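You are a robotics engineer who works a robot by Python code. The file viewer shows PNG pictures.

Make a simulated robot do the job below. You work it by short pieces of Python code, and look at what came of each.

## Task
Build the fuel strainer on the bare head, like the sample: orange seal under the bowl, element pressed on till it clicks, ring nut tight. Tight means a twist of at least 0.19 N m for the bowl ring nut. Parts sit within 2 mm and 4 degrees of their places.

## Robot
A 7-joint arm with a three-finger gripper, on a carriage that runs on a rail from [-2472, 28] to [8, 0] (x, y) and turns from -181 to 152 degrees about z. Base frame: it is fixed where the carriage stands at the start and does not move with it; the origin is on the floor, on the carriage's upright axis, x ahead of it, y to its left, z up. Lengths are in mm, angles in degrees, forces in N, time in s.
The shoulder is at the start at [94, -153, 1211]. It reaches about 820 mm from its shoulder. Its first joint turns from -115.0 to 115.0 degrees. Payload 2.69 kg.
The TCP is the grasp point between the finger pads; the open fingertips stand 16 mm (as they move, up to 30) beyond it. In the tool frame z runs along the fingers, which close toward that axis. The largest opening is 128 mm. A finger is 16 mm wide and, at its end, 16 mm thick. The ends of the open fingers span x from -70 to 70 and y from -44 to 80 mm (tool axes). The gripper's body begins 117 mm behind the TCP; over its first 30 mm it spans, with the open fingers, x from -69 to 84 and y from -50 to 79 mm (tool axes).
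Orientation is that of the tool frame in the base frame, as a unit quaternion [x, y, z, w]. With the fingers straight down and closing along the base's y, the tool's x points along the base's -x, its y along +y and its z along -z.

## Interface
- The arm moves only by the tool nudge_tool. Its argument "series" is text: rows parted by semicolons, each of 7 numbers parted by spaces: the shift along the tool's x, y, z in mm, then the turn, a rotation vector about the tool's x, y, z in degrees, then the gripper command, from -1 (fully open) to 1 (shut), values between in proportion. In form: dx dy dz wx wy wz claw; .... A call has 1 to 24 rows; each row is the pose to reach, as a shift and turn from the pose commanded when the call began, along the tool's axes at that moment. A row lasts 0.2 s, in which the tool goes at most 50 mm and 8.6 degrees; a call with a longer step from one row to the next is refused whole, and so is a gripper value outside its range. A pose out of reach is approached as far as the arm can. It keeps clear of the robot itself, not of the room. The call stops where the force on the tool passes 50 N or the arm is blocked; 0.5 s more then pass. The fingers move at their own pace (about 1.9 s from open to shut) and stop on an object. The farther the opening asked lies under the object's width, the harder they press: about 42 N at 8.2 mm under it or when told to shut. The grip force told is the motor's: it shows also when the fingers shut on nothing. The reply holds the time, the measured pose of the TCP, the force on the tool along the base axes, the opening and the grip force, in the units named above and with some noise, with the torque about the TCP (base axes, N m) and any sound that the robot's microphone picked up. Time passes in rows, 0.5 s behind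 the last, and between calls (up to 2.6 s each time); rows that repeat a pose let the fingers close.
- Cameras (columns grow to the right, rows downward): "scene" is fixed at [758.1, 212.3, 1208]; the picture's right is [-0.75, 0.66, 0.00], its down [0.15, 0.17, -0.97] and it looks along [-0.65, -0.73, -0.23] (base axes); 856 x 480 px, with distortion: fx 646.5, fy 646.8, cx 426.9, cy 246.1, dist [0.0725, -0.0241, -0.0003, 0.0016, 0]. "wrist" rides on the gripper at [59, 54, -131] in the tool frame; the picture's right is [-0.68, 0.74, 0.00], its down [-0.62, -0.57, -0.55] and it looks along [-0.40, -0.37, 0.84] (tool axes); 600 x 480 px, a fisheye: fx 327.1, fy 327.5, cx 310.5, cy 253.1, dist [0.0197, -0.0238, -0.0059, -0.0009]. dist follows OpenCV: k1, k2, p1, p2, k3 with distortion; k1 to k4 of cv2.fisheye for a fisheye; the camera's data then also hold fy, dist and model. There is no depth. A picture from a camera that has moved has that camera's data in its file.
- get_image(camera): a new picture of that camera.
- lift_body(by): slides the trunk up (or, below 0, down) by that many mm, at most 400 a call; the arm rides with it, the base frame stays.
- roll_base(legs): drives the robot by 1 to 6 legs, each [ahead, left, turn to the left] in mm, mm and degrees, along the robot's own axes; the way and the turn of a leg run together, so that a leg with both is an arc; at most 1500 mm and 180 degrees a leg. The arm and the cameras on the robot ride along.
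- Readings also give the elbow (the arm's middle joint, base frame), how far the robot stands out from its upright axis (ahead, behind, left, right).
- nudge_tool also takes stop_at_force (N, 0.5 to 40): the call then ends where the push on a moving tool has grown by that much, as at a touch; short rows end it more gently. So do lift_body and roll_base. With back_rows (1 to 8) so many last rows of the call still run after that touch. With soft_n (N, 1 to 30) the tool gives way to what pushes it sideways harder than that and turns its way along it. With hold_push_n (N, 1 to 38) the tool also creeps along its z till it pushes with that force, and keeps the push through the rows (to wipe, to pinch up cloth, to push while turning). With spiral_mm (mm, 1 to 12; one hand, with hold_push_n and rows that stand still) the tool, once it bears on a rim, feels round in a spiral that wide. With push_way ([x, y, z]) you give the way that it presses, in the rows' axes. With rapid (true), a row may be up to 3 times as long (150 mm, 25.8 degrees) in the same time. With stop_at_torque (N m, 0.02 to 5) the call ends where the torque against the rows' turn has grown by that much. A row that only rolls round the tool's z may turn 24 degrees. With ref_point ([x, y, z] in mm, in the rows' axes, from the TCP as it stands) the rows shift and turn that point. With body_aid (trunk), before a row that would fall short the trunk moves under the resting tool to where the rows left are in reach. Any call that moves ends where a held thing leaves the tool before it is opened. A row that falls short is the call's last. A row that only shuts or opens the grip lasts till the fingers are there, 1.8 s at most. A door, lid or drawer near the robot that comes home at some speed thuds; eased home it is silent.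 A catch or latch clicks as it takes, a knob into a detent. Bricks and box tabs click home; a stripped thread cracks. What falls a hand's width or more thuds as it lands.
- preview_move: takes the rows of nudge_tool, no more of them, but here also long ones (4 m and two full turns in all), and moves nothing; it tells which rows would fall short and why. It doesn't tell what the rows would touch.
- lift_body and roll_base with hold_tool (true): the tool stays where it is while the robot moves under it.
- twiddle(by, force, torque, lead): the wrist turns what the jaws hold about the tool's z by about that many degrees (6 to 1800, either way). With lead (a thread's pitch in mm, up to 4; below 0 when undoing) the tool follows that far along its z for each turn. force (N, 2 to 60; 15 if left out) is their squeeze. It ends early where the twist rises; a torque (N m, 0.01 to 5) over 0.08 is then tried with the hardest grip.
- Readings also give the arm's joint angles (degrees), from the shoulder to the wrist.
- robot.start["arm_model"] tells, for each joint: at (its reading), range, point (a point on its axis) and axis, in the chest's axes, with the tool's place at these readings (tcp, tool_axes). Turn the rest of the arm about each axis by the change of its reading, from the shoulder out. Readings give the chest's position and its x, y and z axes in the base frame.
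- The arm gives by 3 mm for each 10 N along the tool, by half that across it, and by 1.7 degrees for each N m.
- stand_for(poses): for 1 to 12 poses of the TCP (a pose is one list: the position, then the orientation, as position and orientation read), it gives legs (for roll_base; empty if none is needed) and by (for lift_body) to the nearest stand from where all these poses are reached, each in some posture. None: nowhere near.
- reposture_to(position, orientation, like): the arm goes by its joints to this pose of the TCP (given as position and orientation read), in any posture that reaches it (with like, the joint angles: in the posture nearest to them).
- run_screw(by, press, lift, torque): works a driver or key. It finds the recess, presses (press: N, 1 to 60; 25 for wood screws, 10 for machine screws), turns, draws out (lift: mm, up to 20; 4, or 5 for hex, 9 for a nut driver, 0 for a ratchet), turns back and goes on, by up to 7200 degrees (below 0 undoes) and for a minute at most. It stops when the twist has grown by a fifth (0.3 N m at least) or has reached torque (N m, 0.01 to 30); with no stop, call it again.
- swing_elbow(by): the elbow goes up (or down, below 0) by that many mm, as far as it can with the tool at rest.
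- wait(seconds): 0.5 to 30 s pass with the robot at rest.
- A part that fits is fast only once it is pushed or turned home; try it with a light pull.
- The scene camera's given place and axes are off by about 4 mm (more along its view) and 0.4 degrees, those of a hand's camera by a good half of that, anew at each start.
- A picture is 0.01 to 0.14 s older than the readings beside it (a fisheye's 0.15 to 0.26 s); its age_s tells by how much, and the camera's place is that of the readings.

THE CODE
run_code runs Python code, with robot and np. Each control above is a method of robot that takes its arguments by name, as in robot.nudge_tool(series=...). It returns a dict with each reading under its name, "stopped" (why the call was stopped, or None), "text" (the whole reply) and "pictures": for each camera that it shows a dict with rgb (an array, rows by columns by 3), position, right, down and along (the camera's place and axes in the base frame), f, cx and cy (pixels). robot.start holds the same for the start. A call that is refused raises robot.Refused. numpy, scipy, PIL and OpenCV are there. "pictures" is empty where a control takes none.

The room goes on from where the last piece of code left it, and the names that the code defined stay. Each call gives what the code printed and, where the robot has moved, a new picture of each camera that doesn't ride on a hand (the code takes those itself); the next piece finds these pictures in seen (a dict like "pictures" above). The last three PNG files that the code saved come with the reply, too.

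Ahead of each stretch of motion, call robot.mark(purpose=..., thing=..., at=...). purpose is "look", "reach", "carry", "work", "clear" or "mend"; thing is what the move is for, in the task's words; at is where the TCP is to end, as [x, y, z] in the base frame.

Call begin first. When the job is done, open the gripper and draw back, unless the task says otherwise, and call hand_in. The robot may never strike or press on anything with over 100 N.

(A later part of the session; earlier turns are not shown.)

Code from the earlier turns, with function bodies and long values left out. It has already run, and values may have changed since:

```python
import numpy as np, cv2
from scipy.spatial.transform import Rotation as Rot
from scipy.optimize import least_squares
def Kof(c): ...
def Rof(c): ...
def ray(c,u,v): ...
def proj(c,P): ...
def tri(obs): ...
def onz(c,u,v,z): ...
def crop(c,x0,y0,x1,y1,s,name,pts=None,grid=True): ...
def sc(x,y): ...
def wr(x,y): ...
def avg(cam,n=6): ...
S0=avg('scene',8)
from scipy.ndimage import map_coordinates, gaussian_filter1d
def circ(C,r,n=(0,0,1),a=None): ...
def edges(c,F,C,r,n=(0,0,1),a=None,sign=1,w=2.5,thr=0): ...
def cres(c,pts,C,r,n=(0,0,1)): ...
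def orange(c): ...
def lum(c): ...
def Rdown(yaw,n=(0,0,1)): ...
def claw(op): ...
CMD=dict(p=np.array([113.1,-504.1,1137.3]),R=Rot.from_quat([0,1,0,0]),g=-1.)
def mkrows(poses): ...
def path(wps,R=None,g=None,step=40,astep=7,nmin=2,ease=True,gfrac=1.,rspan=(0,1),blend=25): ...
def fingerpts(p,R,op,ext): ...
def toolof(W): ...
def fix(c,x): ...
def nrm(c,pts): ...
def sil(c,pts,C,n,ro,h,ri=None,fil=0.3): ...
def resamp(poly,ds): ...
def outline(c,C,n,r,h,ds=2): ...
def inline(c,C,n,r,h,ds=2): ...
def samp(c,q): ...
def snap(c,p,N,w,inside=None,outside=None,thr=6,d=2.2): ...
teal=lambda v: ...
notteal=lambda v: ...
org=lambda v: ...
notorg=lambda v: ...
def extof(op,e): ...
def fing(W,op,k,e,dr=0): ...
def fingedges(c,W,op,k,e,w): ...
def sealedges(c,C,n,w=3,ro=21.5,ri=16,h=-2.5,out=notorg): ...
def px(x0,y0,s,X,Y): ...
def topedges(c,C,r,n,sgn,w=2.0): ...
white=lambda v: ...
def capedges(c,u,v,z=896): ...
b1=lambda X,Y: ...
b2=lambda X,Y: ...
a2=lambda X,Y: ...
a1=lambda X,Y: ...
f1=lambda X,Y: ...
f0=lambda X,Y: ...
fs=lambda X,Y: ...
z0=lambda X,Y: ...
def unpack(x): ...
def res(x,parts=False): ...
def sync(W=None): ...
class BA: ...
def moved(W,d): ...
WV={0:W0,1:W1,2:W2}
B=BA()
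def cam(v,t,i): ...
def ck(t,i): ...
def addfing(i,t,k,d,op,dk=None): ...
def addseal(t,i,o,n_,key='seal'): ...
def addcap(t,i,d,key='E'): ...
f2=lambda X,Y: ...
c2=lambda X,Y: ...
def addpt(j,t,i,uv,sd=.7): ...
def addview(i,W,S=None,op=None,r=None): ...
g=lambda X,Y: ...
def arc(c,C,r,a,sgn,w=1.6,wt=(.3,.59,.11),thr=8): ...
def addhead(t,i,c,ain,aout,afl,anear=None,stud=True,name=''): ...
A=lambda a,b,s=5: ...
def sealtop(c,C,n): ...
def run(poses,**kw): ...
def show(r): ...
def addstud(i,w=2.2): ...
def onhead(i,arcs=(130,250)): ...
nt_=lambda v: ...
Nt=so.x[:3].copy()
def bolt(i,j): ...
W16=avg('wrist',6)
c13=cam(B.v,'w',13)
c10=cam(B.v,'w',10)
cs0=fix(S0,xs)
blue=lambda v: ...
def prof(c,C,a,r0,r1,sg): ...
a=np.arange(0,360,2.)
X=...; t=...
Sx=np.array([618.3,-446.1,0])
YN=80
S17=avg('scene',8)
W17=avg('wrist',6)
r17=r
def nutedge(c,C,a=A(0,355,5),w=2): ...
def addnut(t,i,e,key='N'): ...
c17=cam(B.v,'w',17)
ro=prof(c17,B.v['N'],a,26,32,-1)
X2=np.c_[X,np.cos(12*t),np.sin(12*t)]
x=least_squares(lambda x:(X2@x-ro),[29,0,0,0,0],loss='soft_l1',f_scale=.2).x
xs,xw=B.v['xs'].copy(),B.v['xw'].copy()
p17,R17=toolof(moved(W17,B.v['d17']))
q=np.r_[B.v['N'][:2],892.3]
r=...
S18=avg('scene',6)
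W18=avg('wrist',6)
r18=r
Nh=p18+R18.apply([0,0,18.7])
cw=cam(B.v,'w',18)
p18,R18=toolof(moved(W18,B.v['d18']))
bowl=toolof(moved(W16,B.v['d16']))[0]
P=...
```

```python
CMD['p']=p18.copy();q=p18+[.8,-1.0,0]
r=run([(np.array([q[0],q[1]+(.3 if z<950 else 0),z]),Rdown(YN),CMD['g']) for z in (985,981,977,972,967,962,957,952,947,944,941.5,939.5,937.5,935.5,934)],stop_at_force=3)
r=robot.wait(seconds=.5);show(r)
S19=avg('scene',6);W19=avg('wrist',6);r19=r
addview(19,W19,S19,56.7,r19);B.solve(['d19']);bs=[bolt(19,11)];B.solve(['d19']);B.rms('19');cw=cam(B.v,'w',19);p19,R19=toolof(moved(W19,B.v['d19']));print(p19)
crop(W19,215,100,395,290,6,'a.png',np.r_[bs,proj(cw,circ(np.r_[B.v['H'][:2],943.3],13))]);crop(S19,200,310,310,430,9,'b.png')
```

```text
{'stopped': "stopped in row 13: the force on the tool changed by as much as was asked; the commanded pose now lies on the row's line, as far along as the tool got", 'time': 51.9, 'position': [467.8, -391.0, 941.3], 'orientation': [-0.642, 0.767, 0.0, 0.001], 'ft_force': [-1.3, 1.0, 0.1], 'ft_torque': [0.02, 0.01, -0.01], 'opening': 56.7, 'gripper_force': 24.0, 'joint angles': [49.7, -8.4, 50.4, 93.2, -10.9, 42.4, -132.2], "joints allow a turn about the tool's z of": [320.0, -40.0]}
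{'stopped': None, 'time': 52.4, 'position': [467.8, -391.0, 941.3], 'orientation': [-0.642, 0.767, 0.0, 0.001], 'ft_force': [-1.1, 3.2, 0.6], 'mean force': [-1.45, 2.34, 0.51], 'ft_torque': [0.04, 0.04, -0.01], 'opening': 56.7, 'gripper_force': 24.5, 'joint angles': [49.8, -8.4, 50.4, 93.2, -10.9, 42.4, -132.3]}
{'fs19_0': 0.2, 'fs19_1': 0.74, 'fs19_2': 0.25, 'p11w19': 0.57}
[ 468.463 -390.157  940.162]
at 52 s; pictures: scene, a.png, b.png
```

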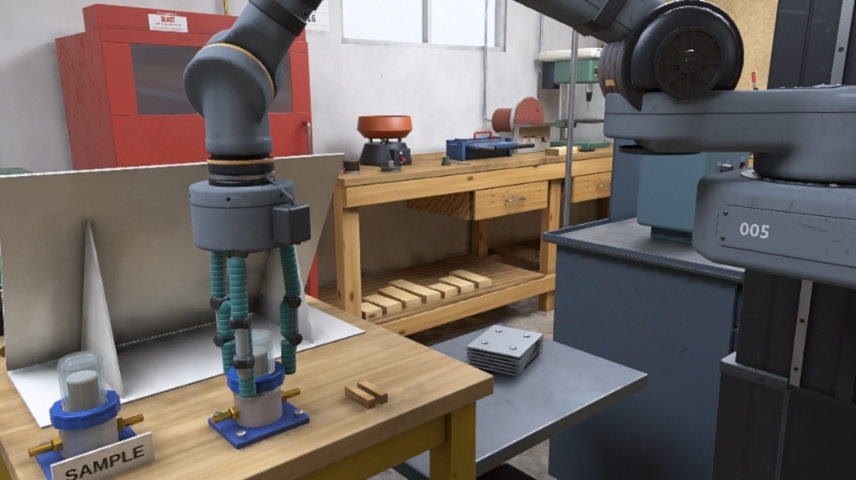

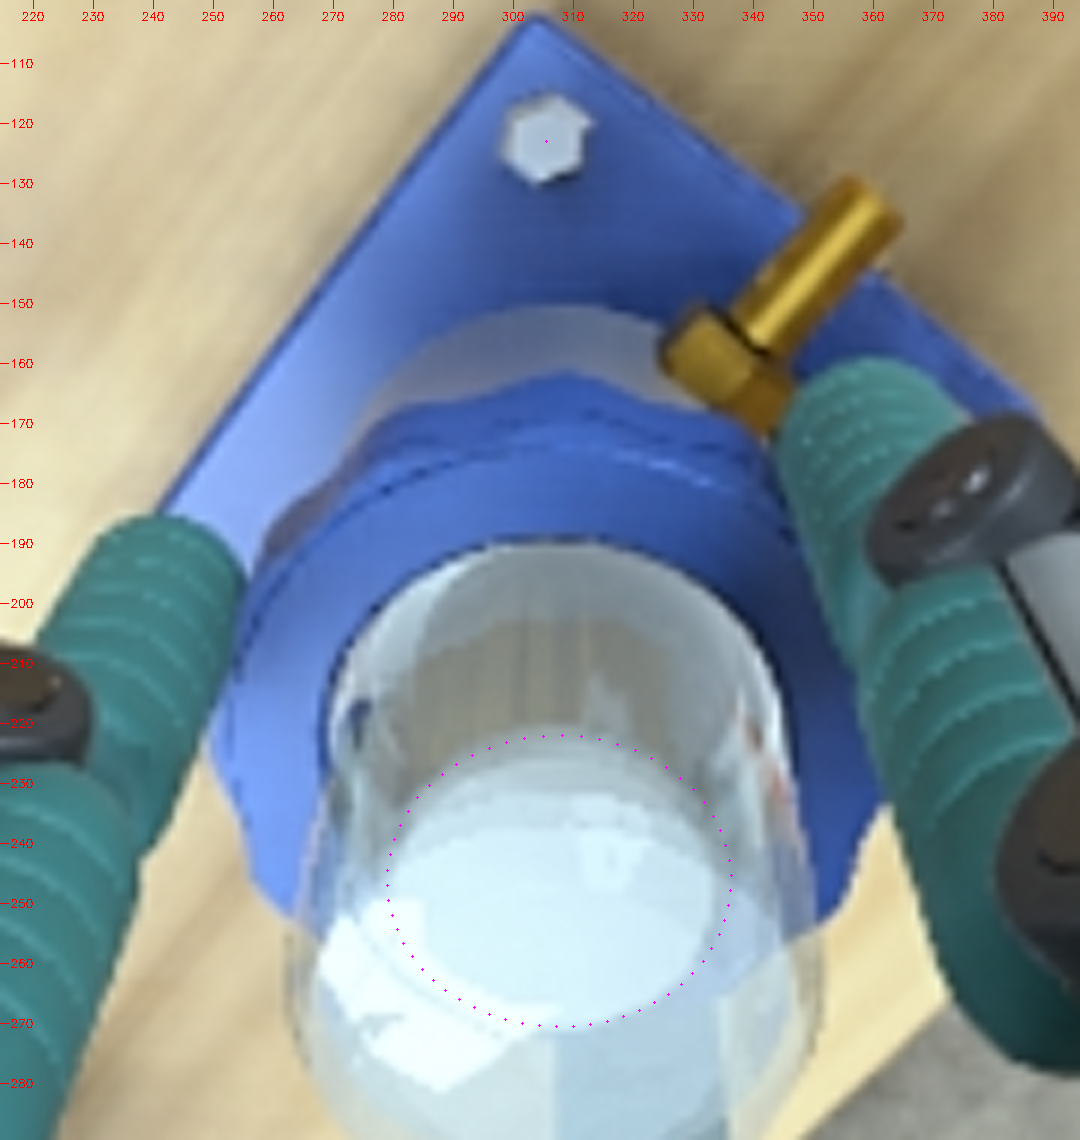

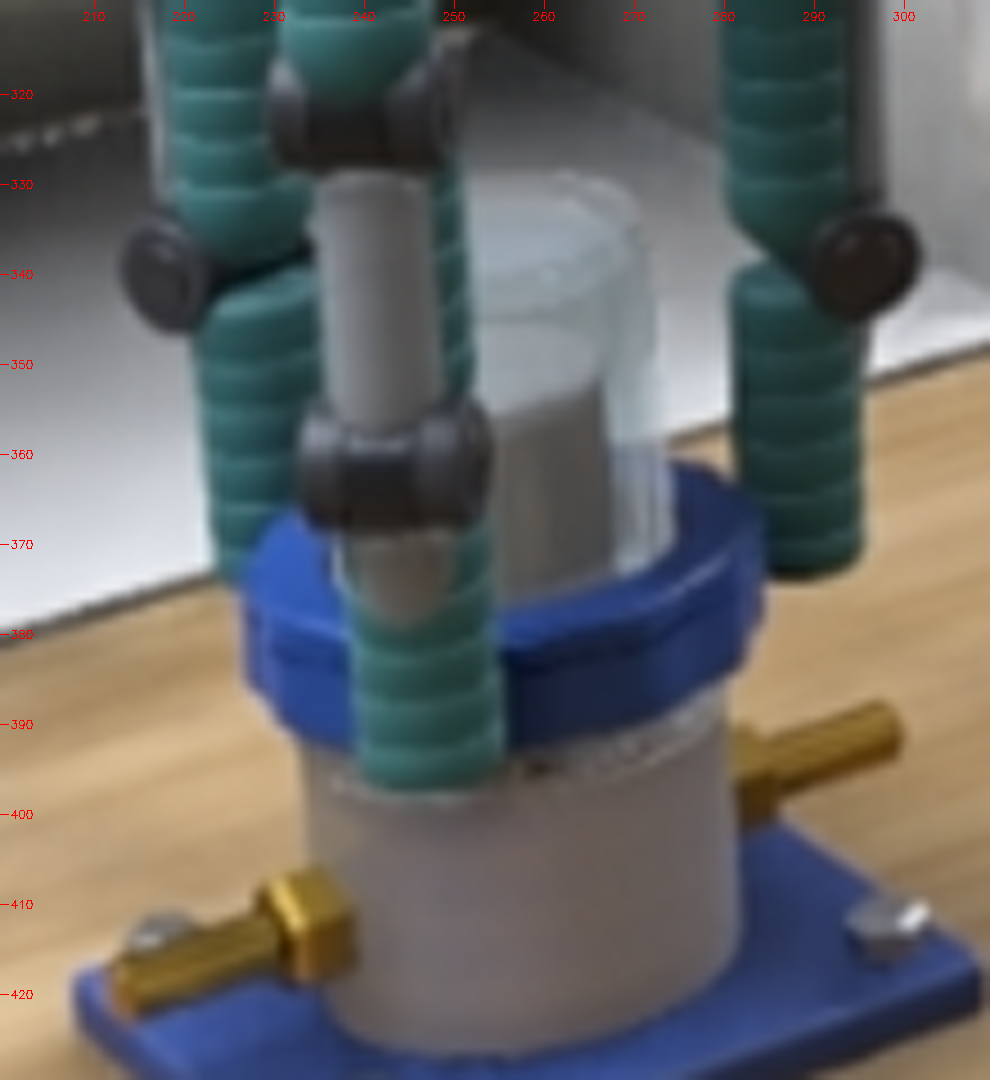

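```python
CMD['p']=p19.copy();yaw=YN
def turn(angs,sh=(0,0,0),lead=0,**kw):
    global yaw
    d=Rdown(yaw).inv().apply(np.array(sh,float))
    r=robot.nudge_tool(series='; '.join('%.3f %.3f %.3f 0 0 %.2f %.4f'%(d[0],d[1],d[2]+lead*a/360,a,CMD['g']) for a in angs),**kw);show(r)
    if r['stopped'] is None: yaw-=angs[-1]
    else:
        y=(Rot.from_quat(r['orientation'])*Rdown(0).inv()).as_rotvec(degrees=True)[2];yaw-=(yaw-y+5)%360-5
    CMD['R']=Rdown(yaw);print('yaw',yaw);return r
def nutz(S,W,op,z0,i):
    WV[i]=W;p,R=toolof(W);B.par(f'd{i}',np.r_[B.v['H'][:2]-p[:2],z0-p[2],0,0,0],[.2,.2,2,.15,.15,.3])
    for _ in range(2):
        for k in range(3): addfing(i,'s',k,fingedges(fix(S,xs),moved(W,B.v[f'd{i}']),op,k,29.5,2.5),op)
        B.solve([f'd{i}'])
    return toolof(moved(W,B.v[f'd{i}']))[0]
robot.mark(purpose='work',thing='ring nut',at=[468.2,-389.8,934])
r=turn([8]+list(range(31,193,23)),sh=(-.25,.4,0),hold_push_n=5,stop_at_torque=.15)
S20=avg('scene',6);W20=avg('wrist',4);print(toolof(W20)[0],nutz(S20,W20,56.7,r['position'][2],20))
crop(W20,215,100,395,290,6,'a.png');crop(S20,200,310,310,430,9,'b.png')
```

```text
{'stopped': None, 'time': 54.8, 'position': [468.8, -390.0, 938.8], 'orientation': [0.829, 0.559, -0.001, -0.001], 'ft_force': [-0.3, 3.6, 3.8], 'ft_torque': [0.0, 0.03, 0.05], 'opening': 56.7, 'gripper_force': 24.0, 'joint angles': [24.6, 26.0, 52.2, 89.3, -11.8, 44.9, 49.8], "joints allow a turn about the tool's z of": [130.0, -230.0]}
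yaw -112
[ 469.255 -390.056  939.517] [ 468.167 -389.773  938.557]
at 55 s; pictures: scene, a.png, b.png
```

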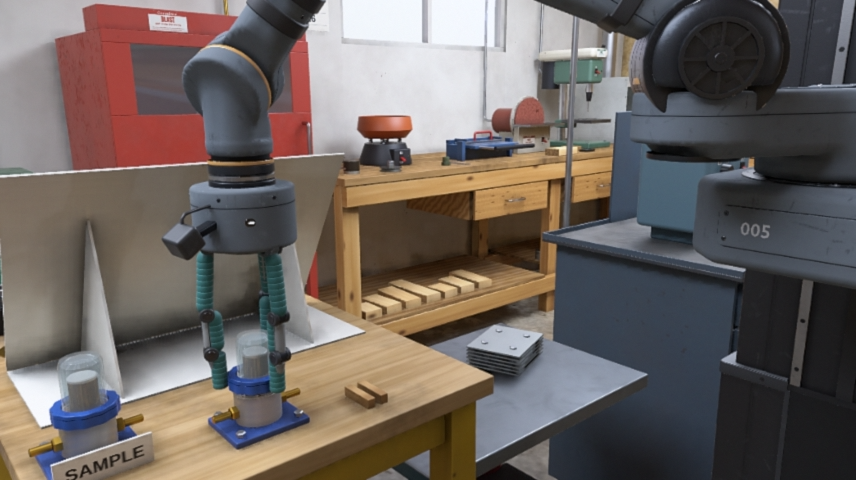

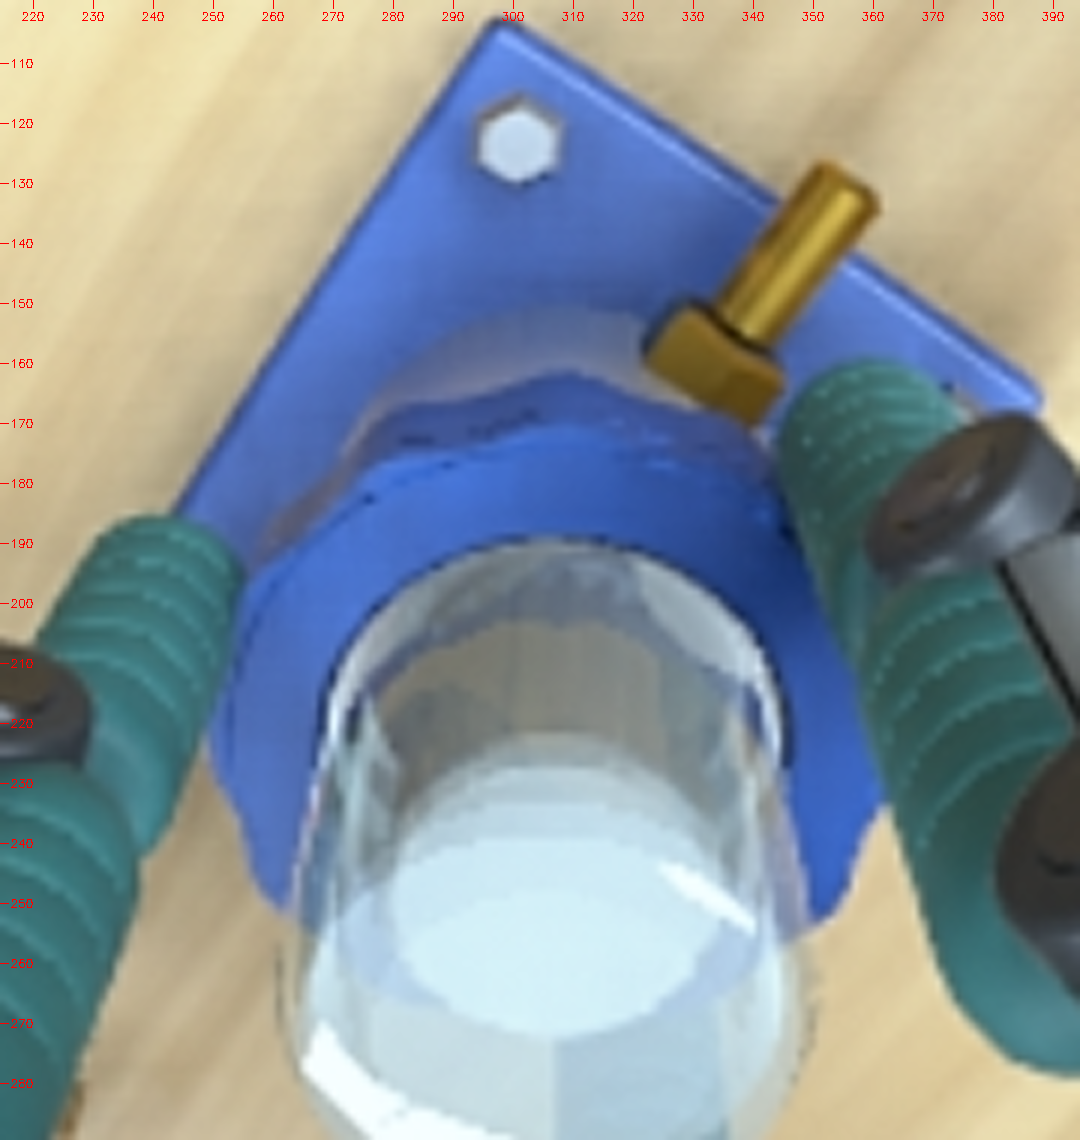

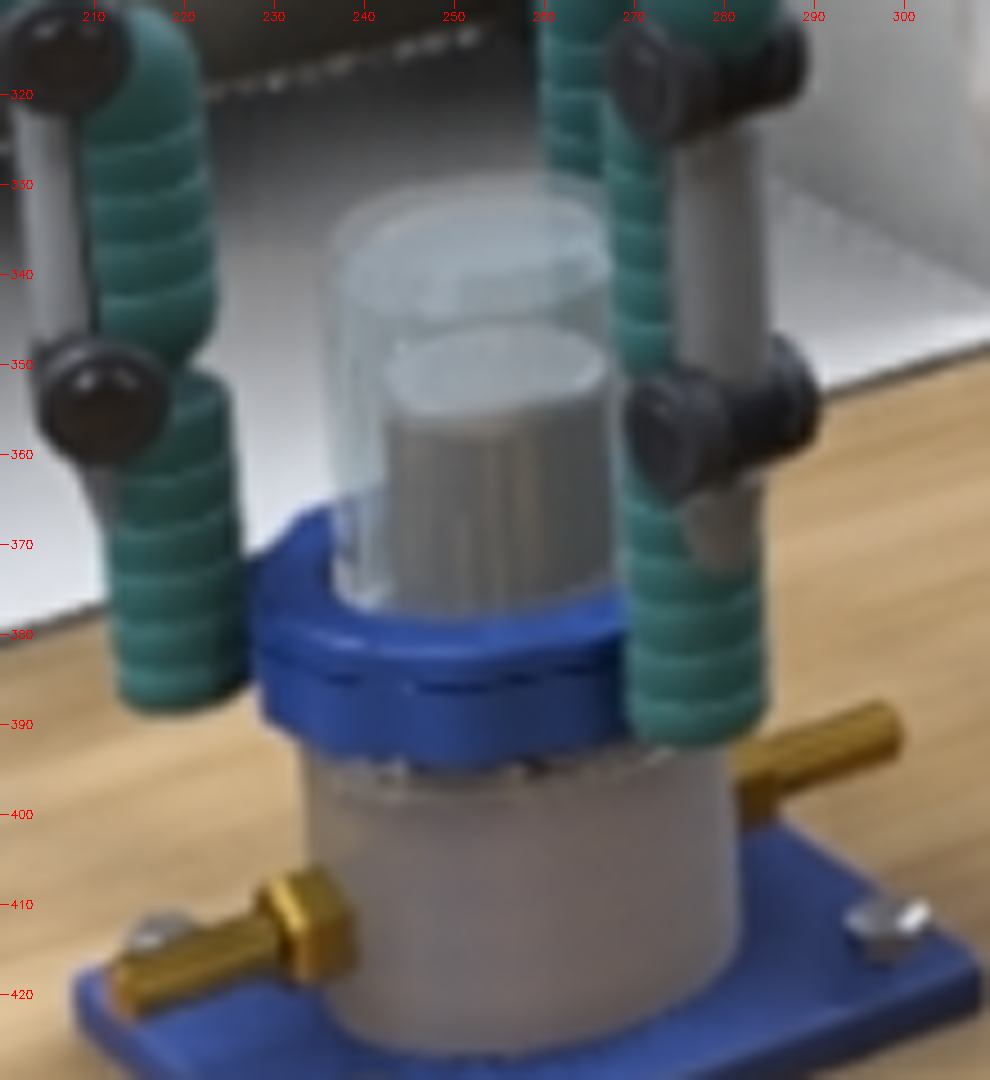

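```python
r=turn([8,30,52,74,96,114],sh=(0,.4,0),hold_push_n=4,stop_at_torque=.15)
S21=avg('scene',4);W21=avg('wrist',2);print(nutz(S21,W21,56.7,r['position'][2],21))
def regrip(back):
    global yaw
    robot.mark(purpose='work',thing='ring nut',at=[468.2,-389.8,round(r['position'][2],1)])
    n=int(np.ceil(back/23.7));go=claw(66)
    rows=['0 0 -1 0 0 0 %.4f'%CMD['g'],'0 0 -1 0 0 0 %.4f'%go]+['0 0 -1 0 0 %.2f %.4f'%(-back*(k+1)/n,go) for k in range(n)]
    q=robot.nudge_tool(series='; '.join(rows));show(q);assert q['stopped'] is None
    yaw+=back;CMD['R']=Rdown(yaw)
    q=robot.nudge_tool(series='0 0 0 0 0 0 %.4f'%CMD['g']);show(q);return q
if r['stopped'] is None: r=regrip(330)
S22=avg('scene',4);W22=avg('wrist',4)
crop(W22,215,100,395,290,6,'a.png');crop(S22,200,310,310,430,9,'b.png')
```

```text
{'stopped': None, 'time': 56.4, 'position': [468.4, -389.1, 937.8], 'orientation': [0.921, -0.389, 0.0, -0.001], 'ft_force': [0.1, 1.5, 4.5], 'ft_torque': [0.06, 0.05, 0.05], 'opening': 56.7, 'gripper_force': 24.3, 'joint angles': [10.5, 44.4, 55.9, 80.6, -13.3, 50.8, 157.5], "joints allow a turn about the tool's z of": [20.0, -350.0]}
yaw -226
[ 468.189 -389.8    938.108]
{'stopped': None, 'time': 60.3, 'position': [470.4, -390.6, 937.5], 'orientation': [0.79, -0.613, -0.001, 0.002], 'ft_force': [0.4, 0.2, 0.5], 'ft_torque': [-0.02, 0.02, 0.02], 'opening': 65.7, 'gripper_force': 0.1, 'joint angles': [50.3, -9.3, 50.7, 93.1, -11.2, 42.0, -155.9], "joints allow a turn about the tool's z of": [350.0, -20.0]}
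{'stopped': None, 'time': 61.3, 'position': [470.2, -390.7, 937.6], 'orientation': [0.787, -0.617, -0.002, 0.001], 'ft_force': [0.5, 0.1, -0.1], 'mean force': [-0.37, 0.0, 0.01], 'ft_torque': [0.0, 0.04, 0.0], 'opening': 56.9, 'gripper_force': 23.7, 'joint angles': [50.2, -9.2, 50.7, 93.1, -11.2, 42.1, -155.5], "joints allow a turn about the tool's z of": [350.0, -20.0]}
at 61 s; pictures: scene, a.png, b.png
```

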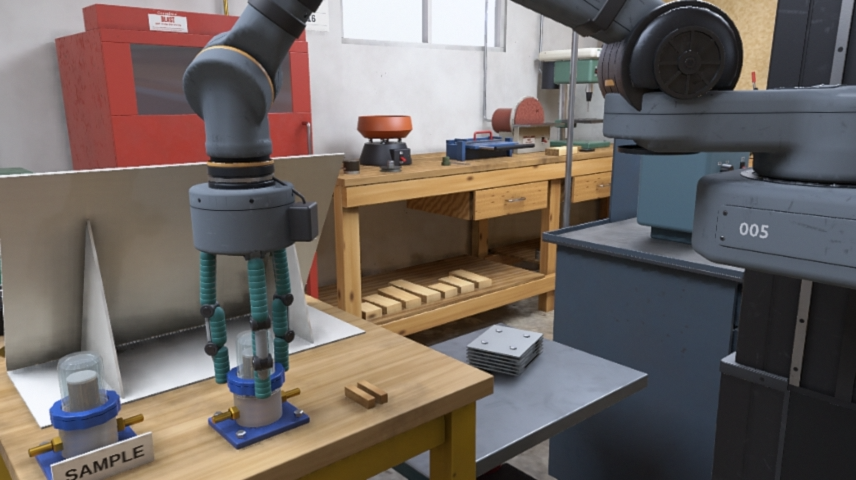

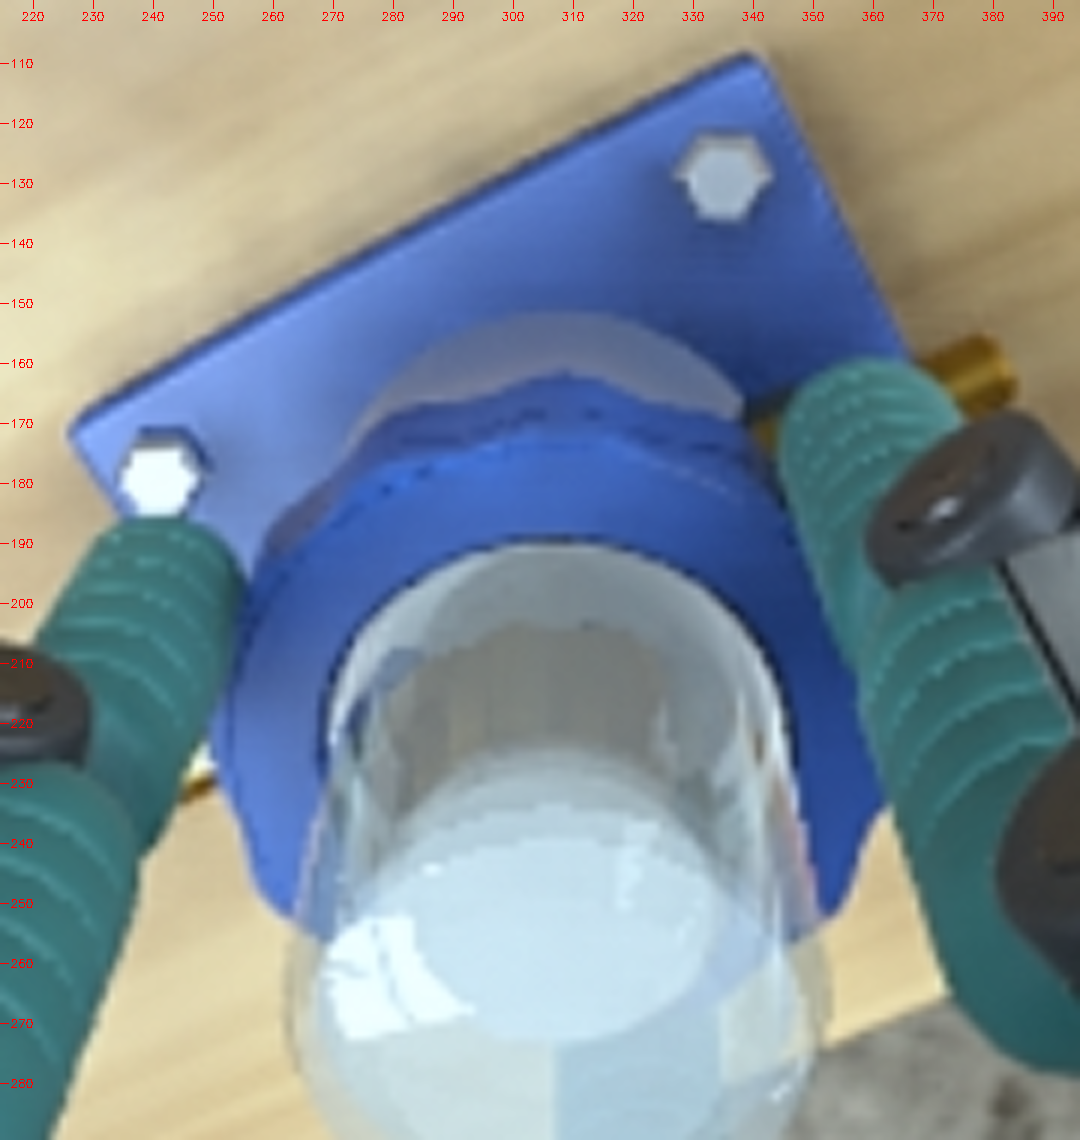

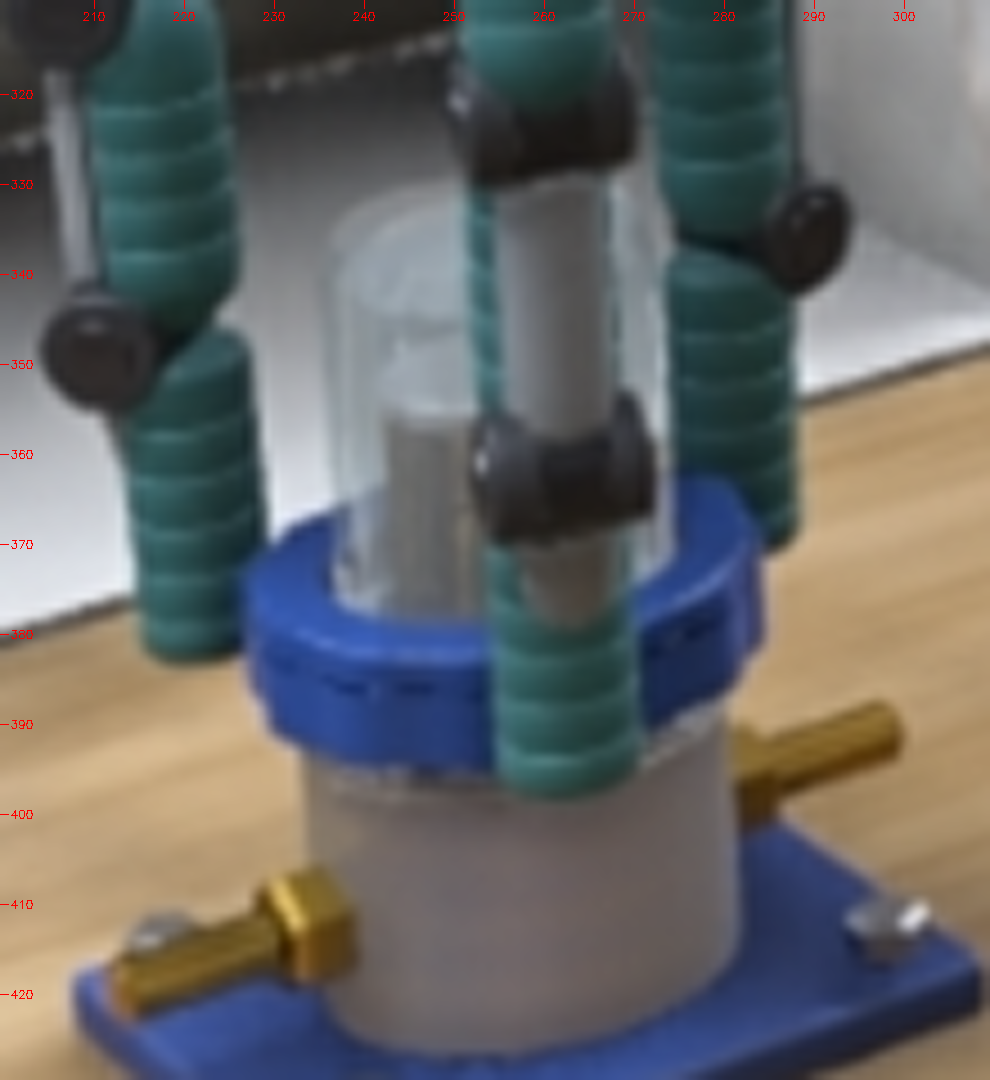

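```python
def nuttop(S,C=None,z0=919):
    c=fix(S,xs);C=B.v['H'][:2] if C is None else C;zs=np.arange(z0-6,z0+6,.1);out=[]
    a0=np.degrees(np.arctan2(*(c['position'][:2]-C)[::-1]))
    for t in np.radians(np.arange(a0-45,a0+46,3)):
        q=proj(c,np.c_[np.tile(C+19.5*np.array([np.cos(t),np.sin(t)]),(len(zs),1)),zs]);v=samp(c,q[None])[0]
        gr=gaussian_filter1d(v[:,0],5,order=1,mode='nearest');k=gr.argmax()
        if 22<k<len(zs)-22 and v[k-22,2]>1.4*v[k-22,1] and not teal(v[k+22]): out.append(zs[k])
    return round(float(np.median(out)),2),len(out)
print([nuttop(S) for S in (S19,S20,S21,S22)],'sample',nuttop(S0,Sx[:2],915))
r=turn([8]+list(range(31,216,23)),hold_push_n=4,stop_at_torque=.12)
S23=avg('scene',6);print(nuttop(S23,z0=918));crop(S23,200,310,310,430,9,'b.png')
```

```text
[(921.9, 16), (916.0, 29), (919.9, 25), (917.6, 4)] sample (915.0, 3)
{'stopped': None, 'time': 64.0, 'position': [469.6, -390.4, 935.8], 'orientation': [0.824, 0.567, -0.001, 0.001], 'ft_force': [-1.9, 1.8, 2.4], 'ft_torque': [0.02, 0.03, 0.06], 'opening': 56.9, 'gripper_force': 24.0, 'joint angles': [22.7, 28.6, 52.8, 88.5, -11.8, 45.1, 48.1], "joints allow a turn about the tool's z of": [130.0, -230.0]}
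yaw -111
(918.6, 20)
at 64 s; pictures: scene, b.png
```

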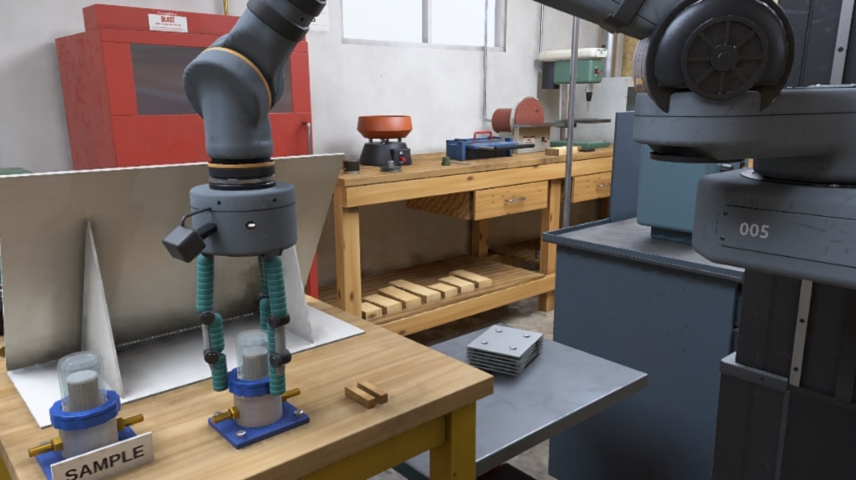

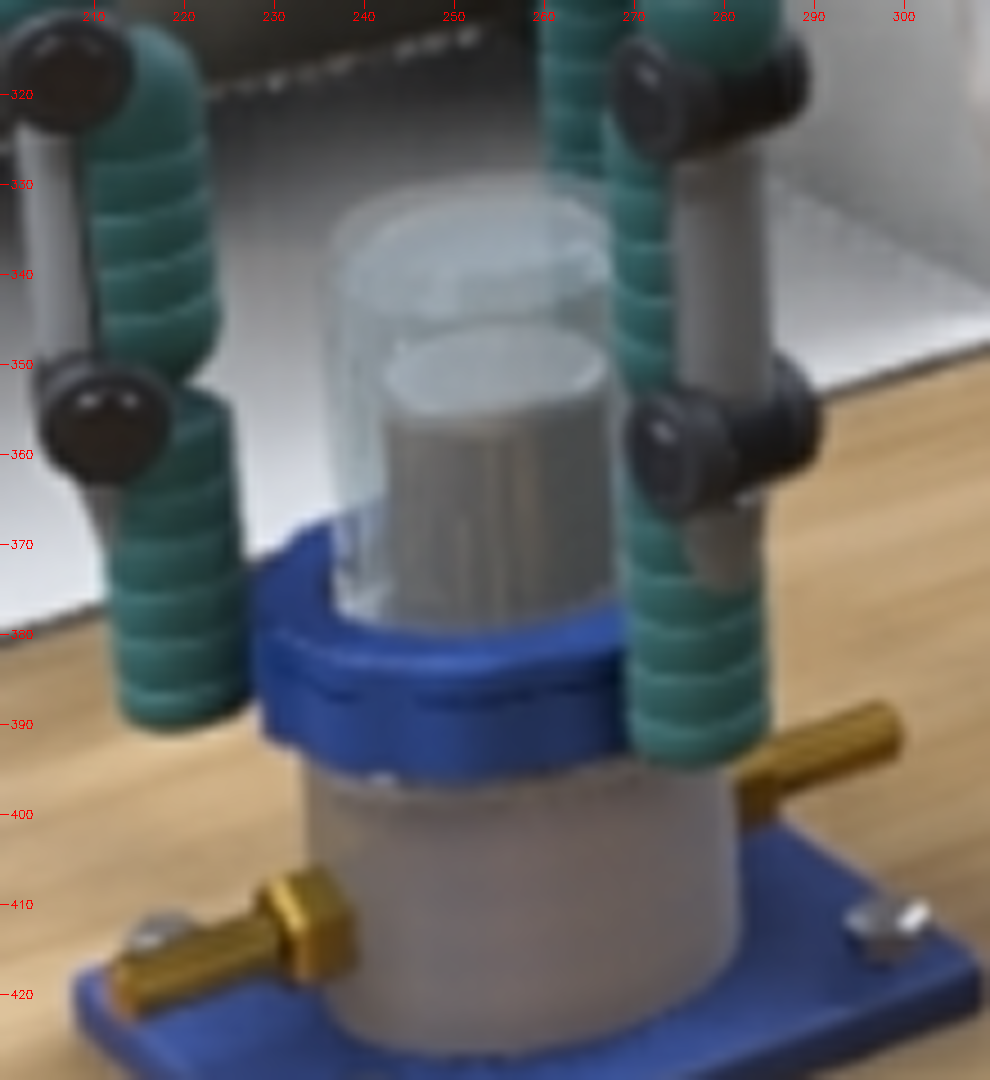

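```python
r=turn([8,31,54,77,100,120],sh=(-.2,.2,0),hold_push_n=4,stop_at_torque=.12)
S24=avg('scene',4);print(nuttop(S24,z0=918))
if r['stopped'] is None: r=regrip(330)
S25=avg('scene',4);W25=avg('wrist',4)
crop(W25,215,100,395,290,6,'a.png');crop(S24,200,310,310,430,9,'b.png')
```

```text
{'stopped': None, 'time': 65.7, 'position': [467.9, -391.3, 935.6], 'orientation': [0.901, -0.433, 0.001, 0.001], 'ft_force': [-0.1, 0.2, 2.5], 'ft_torque': [0.02, 0.02, 0.04], 'opening': 56.9, 'gripper_force': 23.8, 'joint angles': [8.2, 47.2, 56.8, 79.0, -13.5, 51.5, 162.3], "joints allow a turn about the tool's z of": [10.0, -350.0]}
yaw -231
(917.7, 5)
{'stopped': None, 'time': 69.5, 'position': [467.6, -391.8, 935.3], 'orientation': [0.76, -0.649, 0.001, 0.002], 'ft_force': [0.3, 0.6, -0.6], 'ft_torque': [-0.03, 0.0, 0.0], 'opening': 65.4, 'gripper_force': 0.0, 'joint angles': [48.3, -6.6, 50.8, 93.8, -11.0, 41.0, -151.1], "joints allow a turn about the tool's z of": [340.0, -20.0]}
{'stopped': None, 'time': 70.7, 'position': [467.7, -391.2, 935.4], 'orientation': [0.76, -0.65, 0.001, 0.002], 'ft_force': [-0.2, 0.3, 0.9], 'mean force': [0.24, 0.74, -0.19], 'ft_torque': [0.02, 0.01, -0.04], 'opening': 56.5, 'gripper_force': 24.7, 'joint angles': [48.3, -6.5, 50.7, 93.9, -10.9, 40.9, -150.9], "joints allow a turn about the tool's z of": [340.0, -20.0]}
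at 71 s; pictures: scene, a.png, b.png
```

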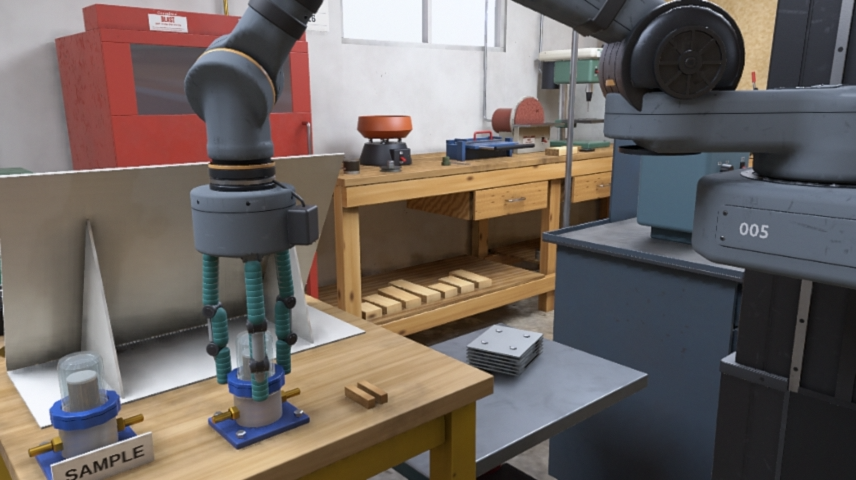

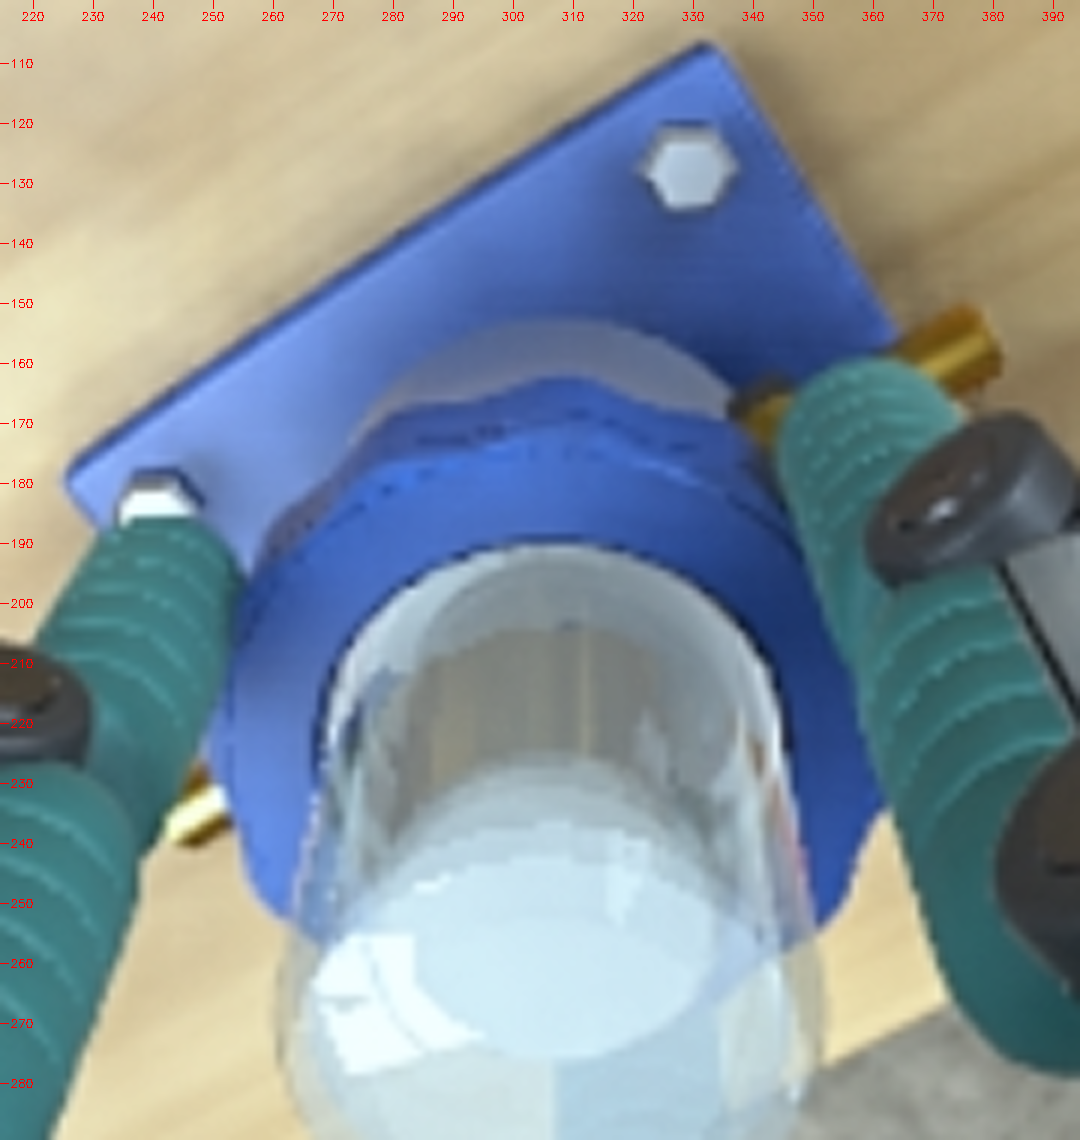

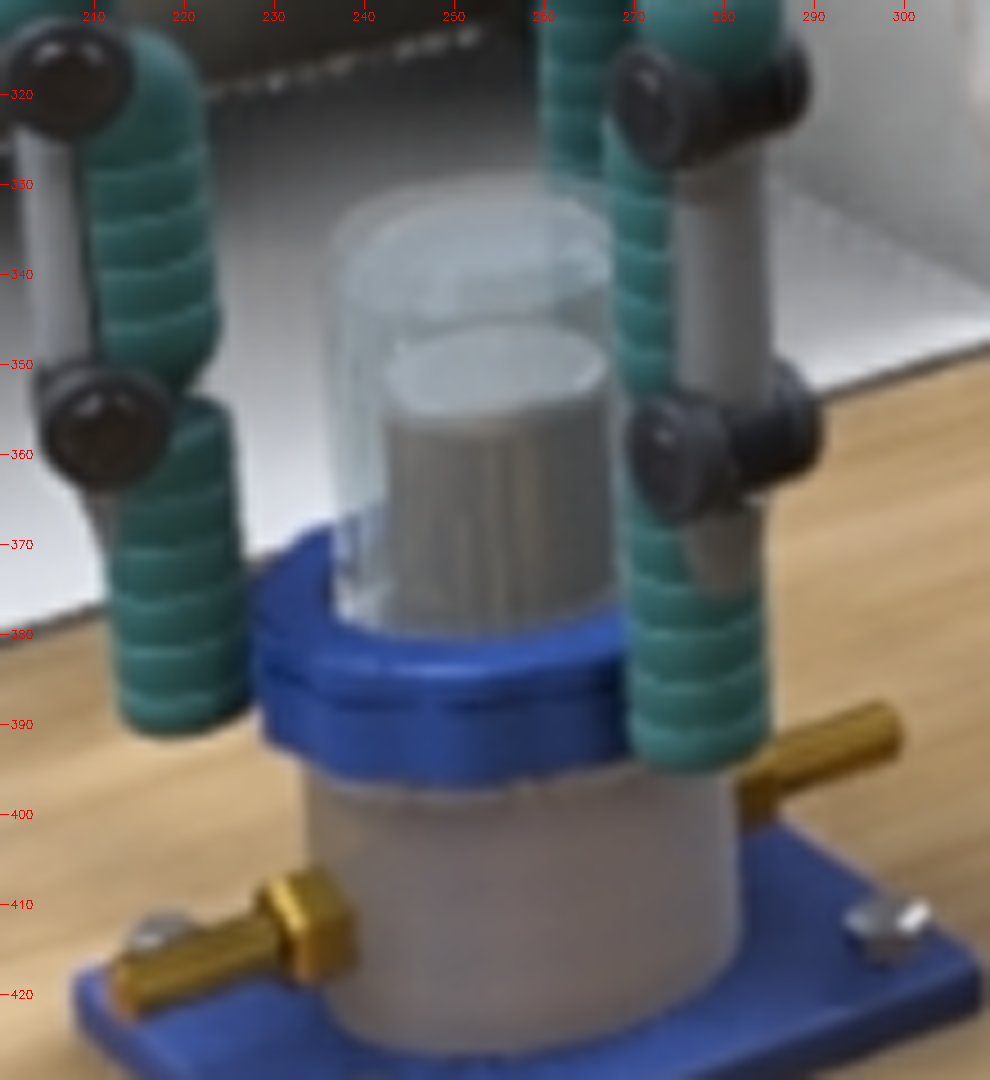

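```python
r=turn([8]+list(range(22,331,14)),hold_push_n=3,stop_at_torque=.12)
S26=avg('scene',6);print(nuttop(S26,z0=916));crop(S26,200,310,310,430,9,'b.png')
```

```text
{'stopped': None, 'time': 76.0, 'position': [468.8, -389.6, 933.7], 'orientation': [0.902, -0.432, 0.002, 0.0], 'ft_force': [2.7, 2.6, 3.3], 'ft_torque': [-0.03, -0.01, 0.01], 'opening': 56.5, 'gripper_force': 24.6, 'joint angles': [7.2, 48.6, 57.4, 78.3, -13.5, 51.5, 161.8], "joints allow a turn about the tool's z of": [10.0, -350.0]}
yaw -231
(916.1, 3)
at 76 s; pictures: scene, b.png
```

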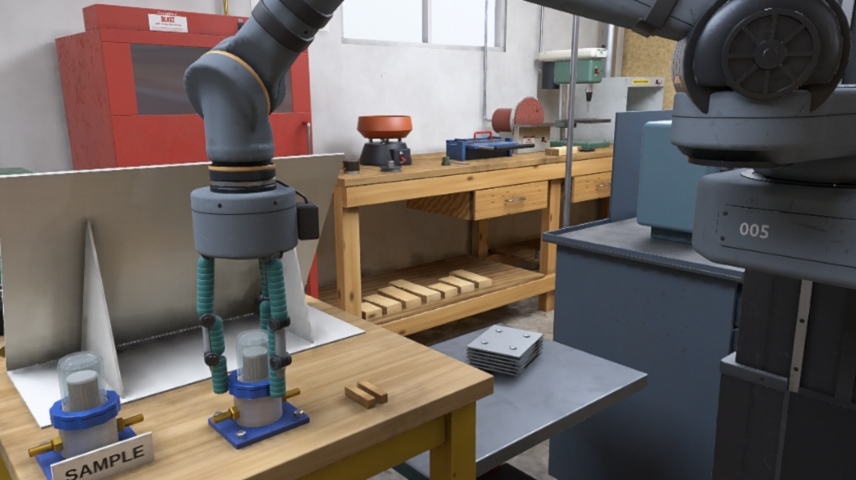

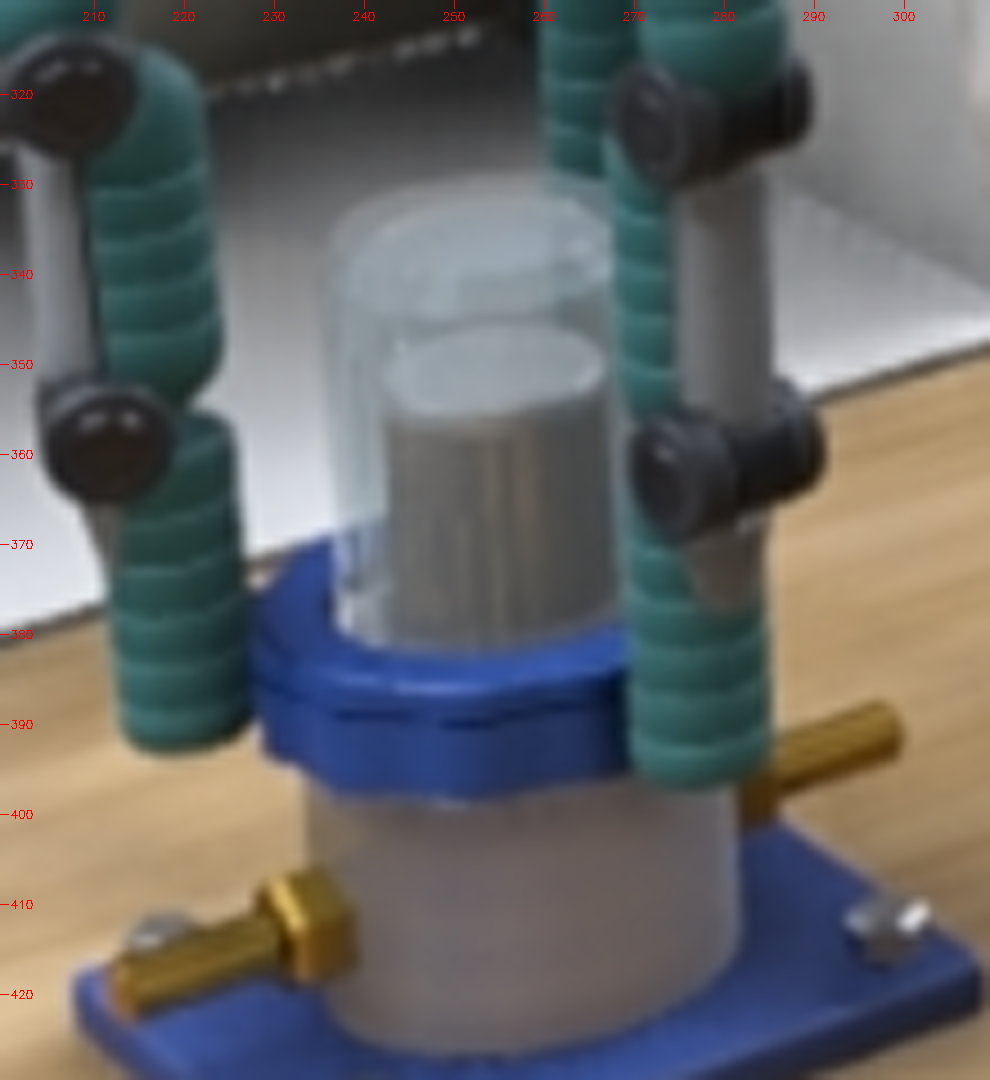

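```python
r=regrip(270)
r=turn([8]+list(range(19,262,11)),sh=(.2,.3,0),hold_push_n=3,stop_at_torque=.14)
S27=avg('scene',6);print(nuttop(S27,z0=915));crop(S27,200,310,310,430,9,'b.png')
```

```text
{'stopped': None, 'time': 79.4, 'position': [468.7, -390.5, 934.1], 'orientation': [-0.335, 0.942, -0.001, -0.003], 'ft_force': [1.2, -0.5, 1.1], 'ft_torque': [0.01, -0.02, 0.0], 'opening': 65.4, 'gripper_force': 0.0, 'joint angles': [39.9, 5.2, 51.1, 93.4, -11.1, 41.3, -94.5], "joints allow a turn about the tool's z of": [280.0, -80.0]}
{'stopped': None, 'time': 80.2, 'position': [468.6, -389.9, 933.0], 'orientation': [-0.334, 0.943, 0.0, -0.002], 'ft_force': [2.1, 2.5, 0.1], 'mean force': [0.74, 0.63, -0.06], 'ft_torque': [0.01, -0.03, 0.07], 'opening': 56.8, 'gripper_force': 23.6, 'joint angles': [39.8, 5.2, 51.2, 93.4, -10.9, 41.3, -94.5], "joints allow a turn about the tool's z of": [280.0, -80.0]}
{'stopped': 'stopped in row 11: the torque grew by the amount asked; the commanded pose is now the measured one', 'time': 82.8, 'position': [467.9, -390.2, 932.6], 'orientation': [0.471, 0.882, 0.0, 0.0], 'ft_force': [0.4, -0.1, 0.5], 'ft_torque': [0.02, 0.03, -0.25], 'opening': 56.8, 'gripper_force': 23.5, 'joint angles': [27.4, 22.4, 52.4, 90.6, -11.2, 43.1, -4.8], "joints allow a turn about the tool's z of": [190.0, -180.0]}
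yaw -56.205647123550875
(915.9, 27)
at 83 s; pictures: scene, b.png
```

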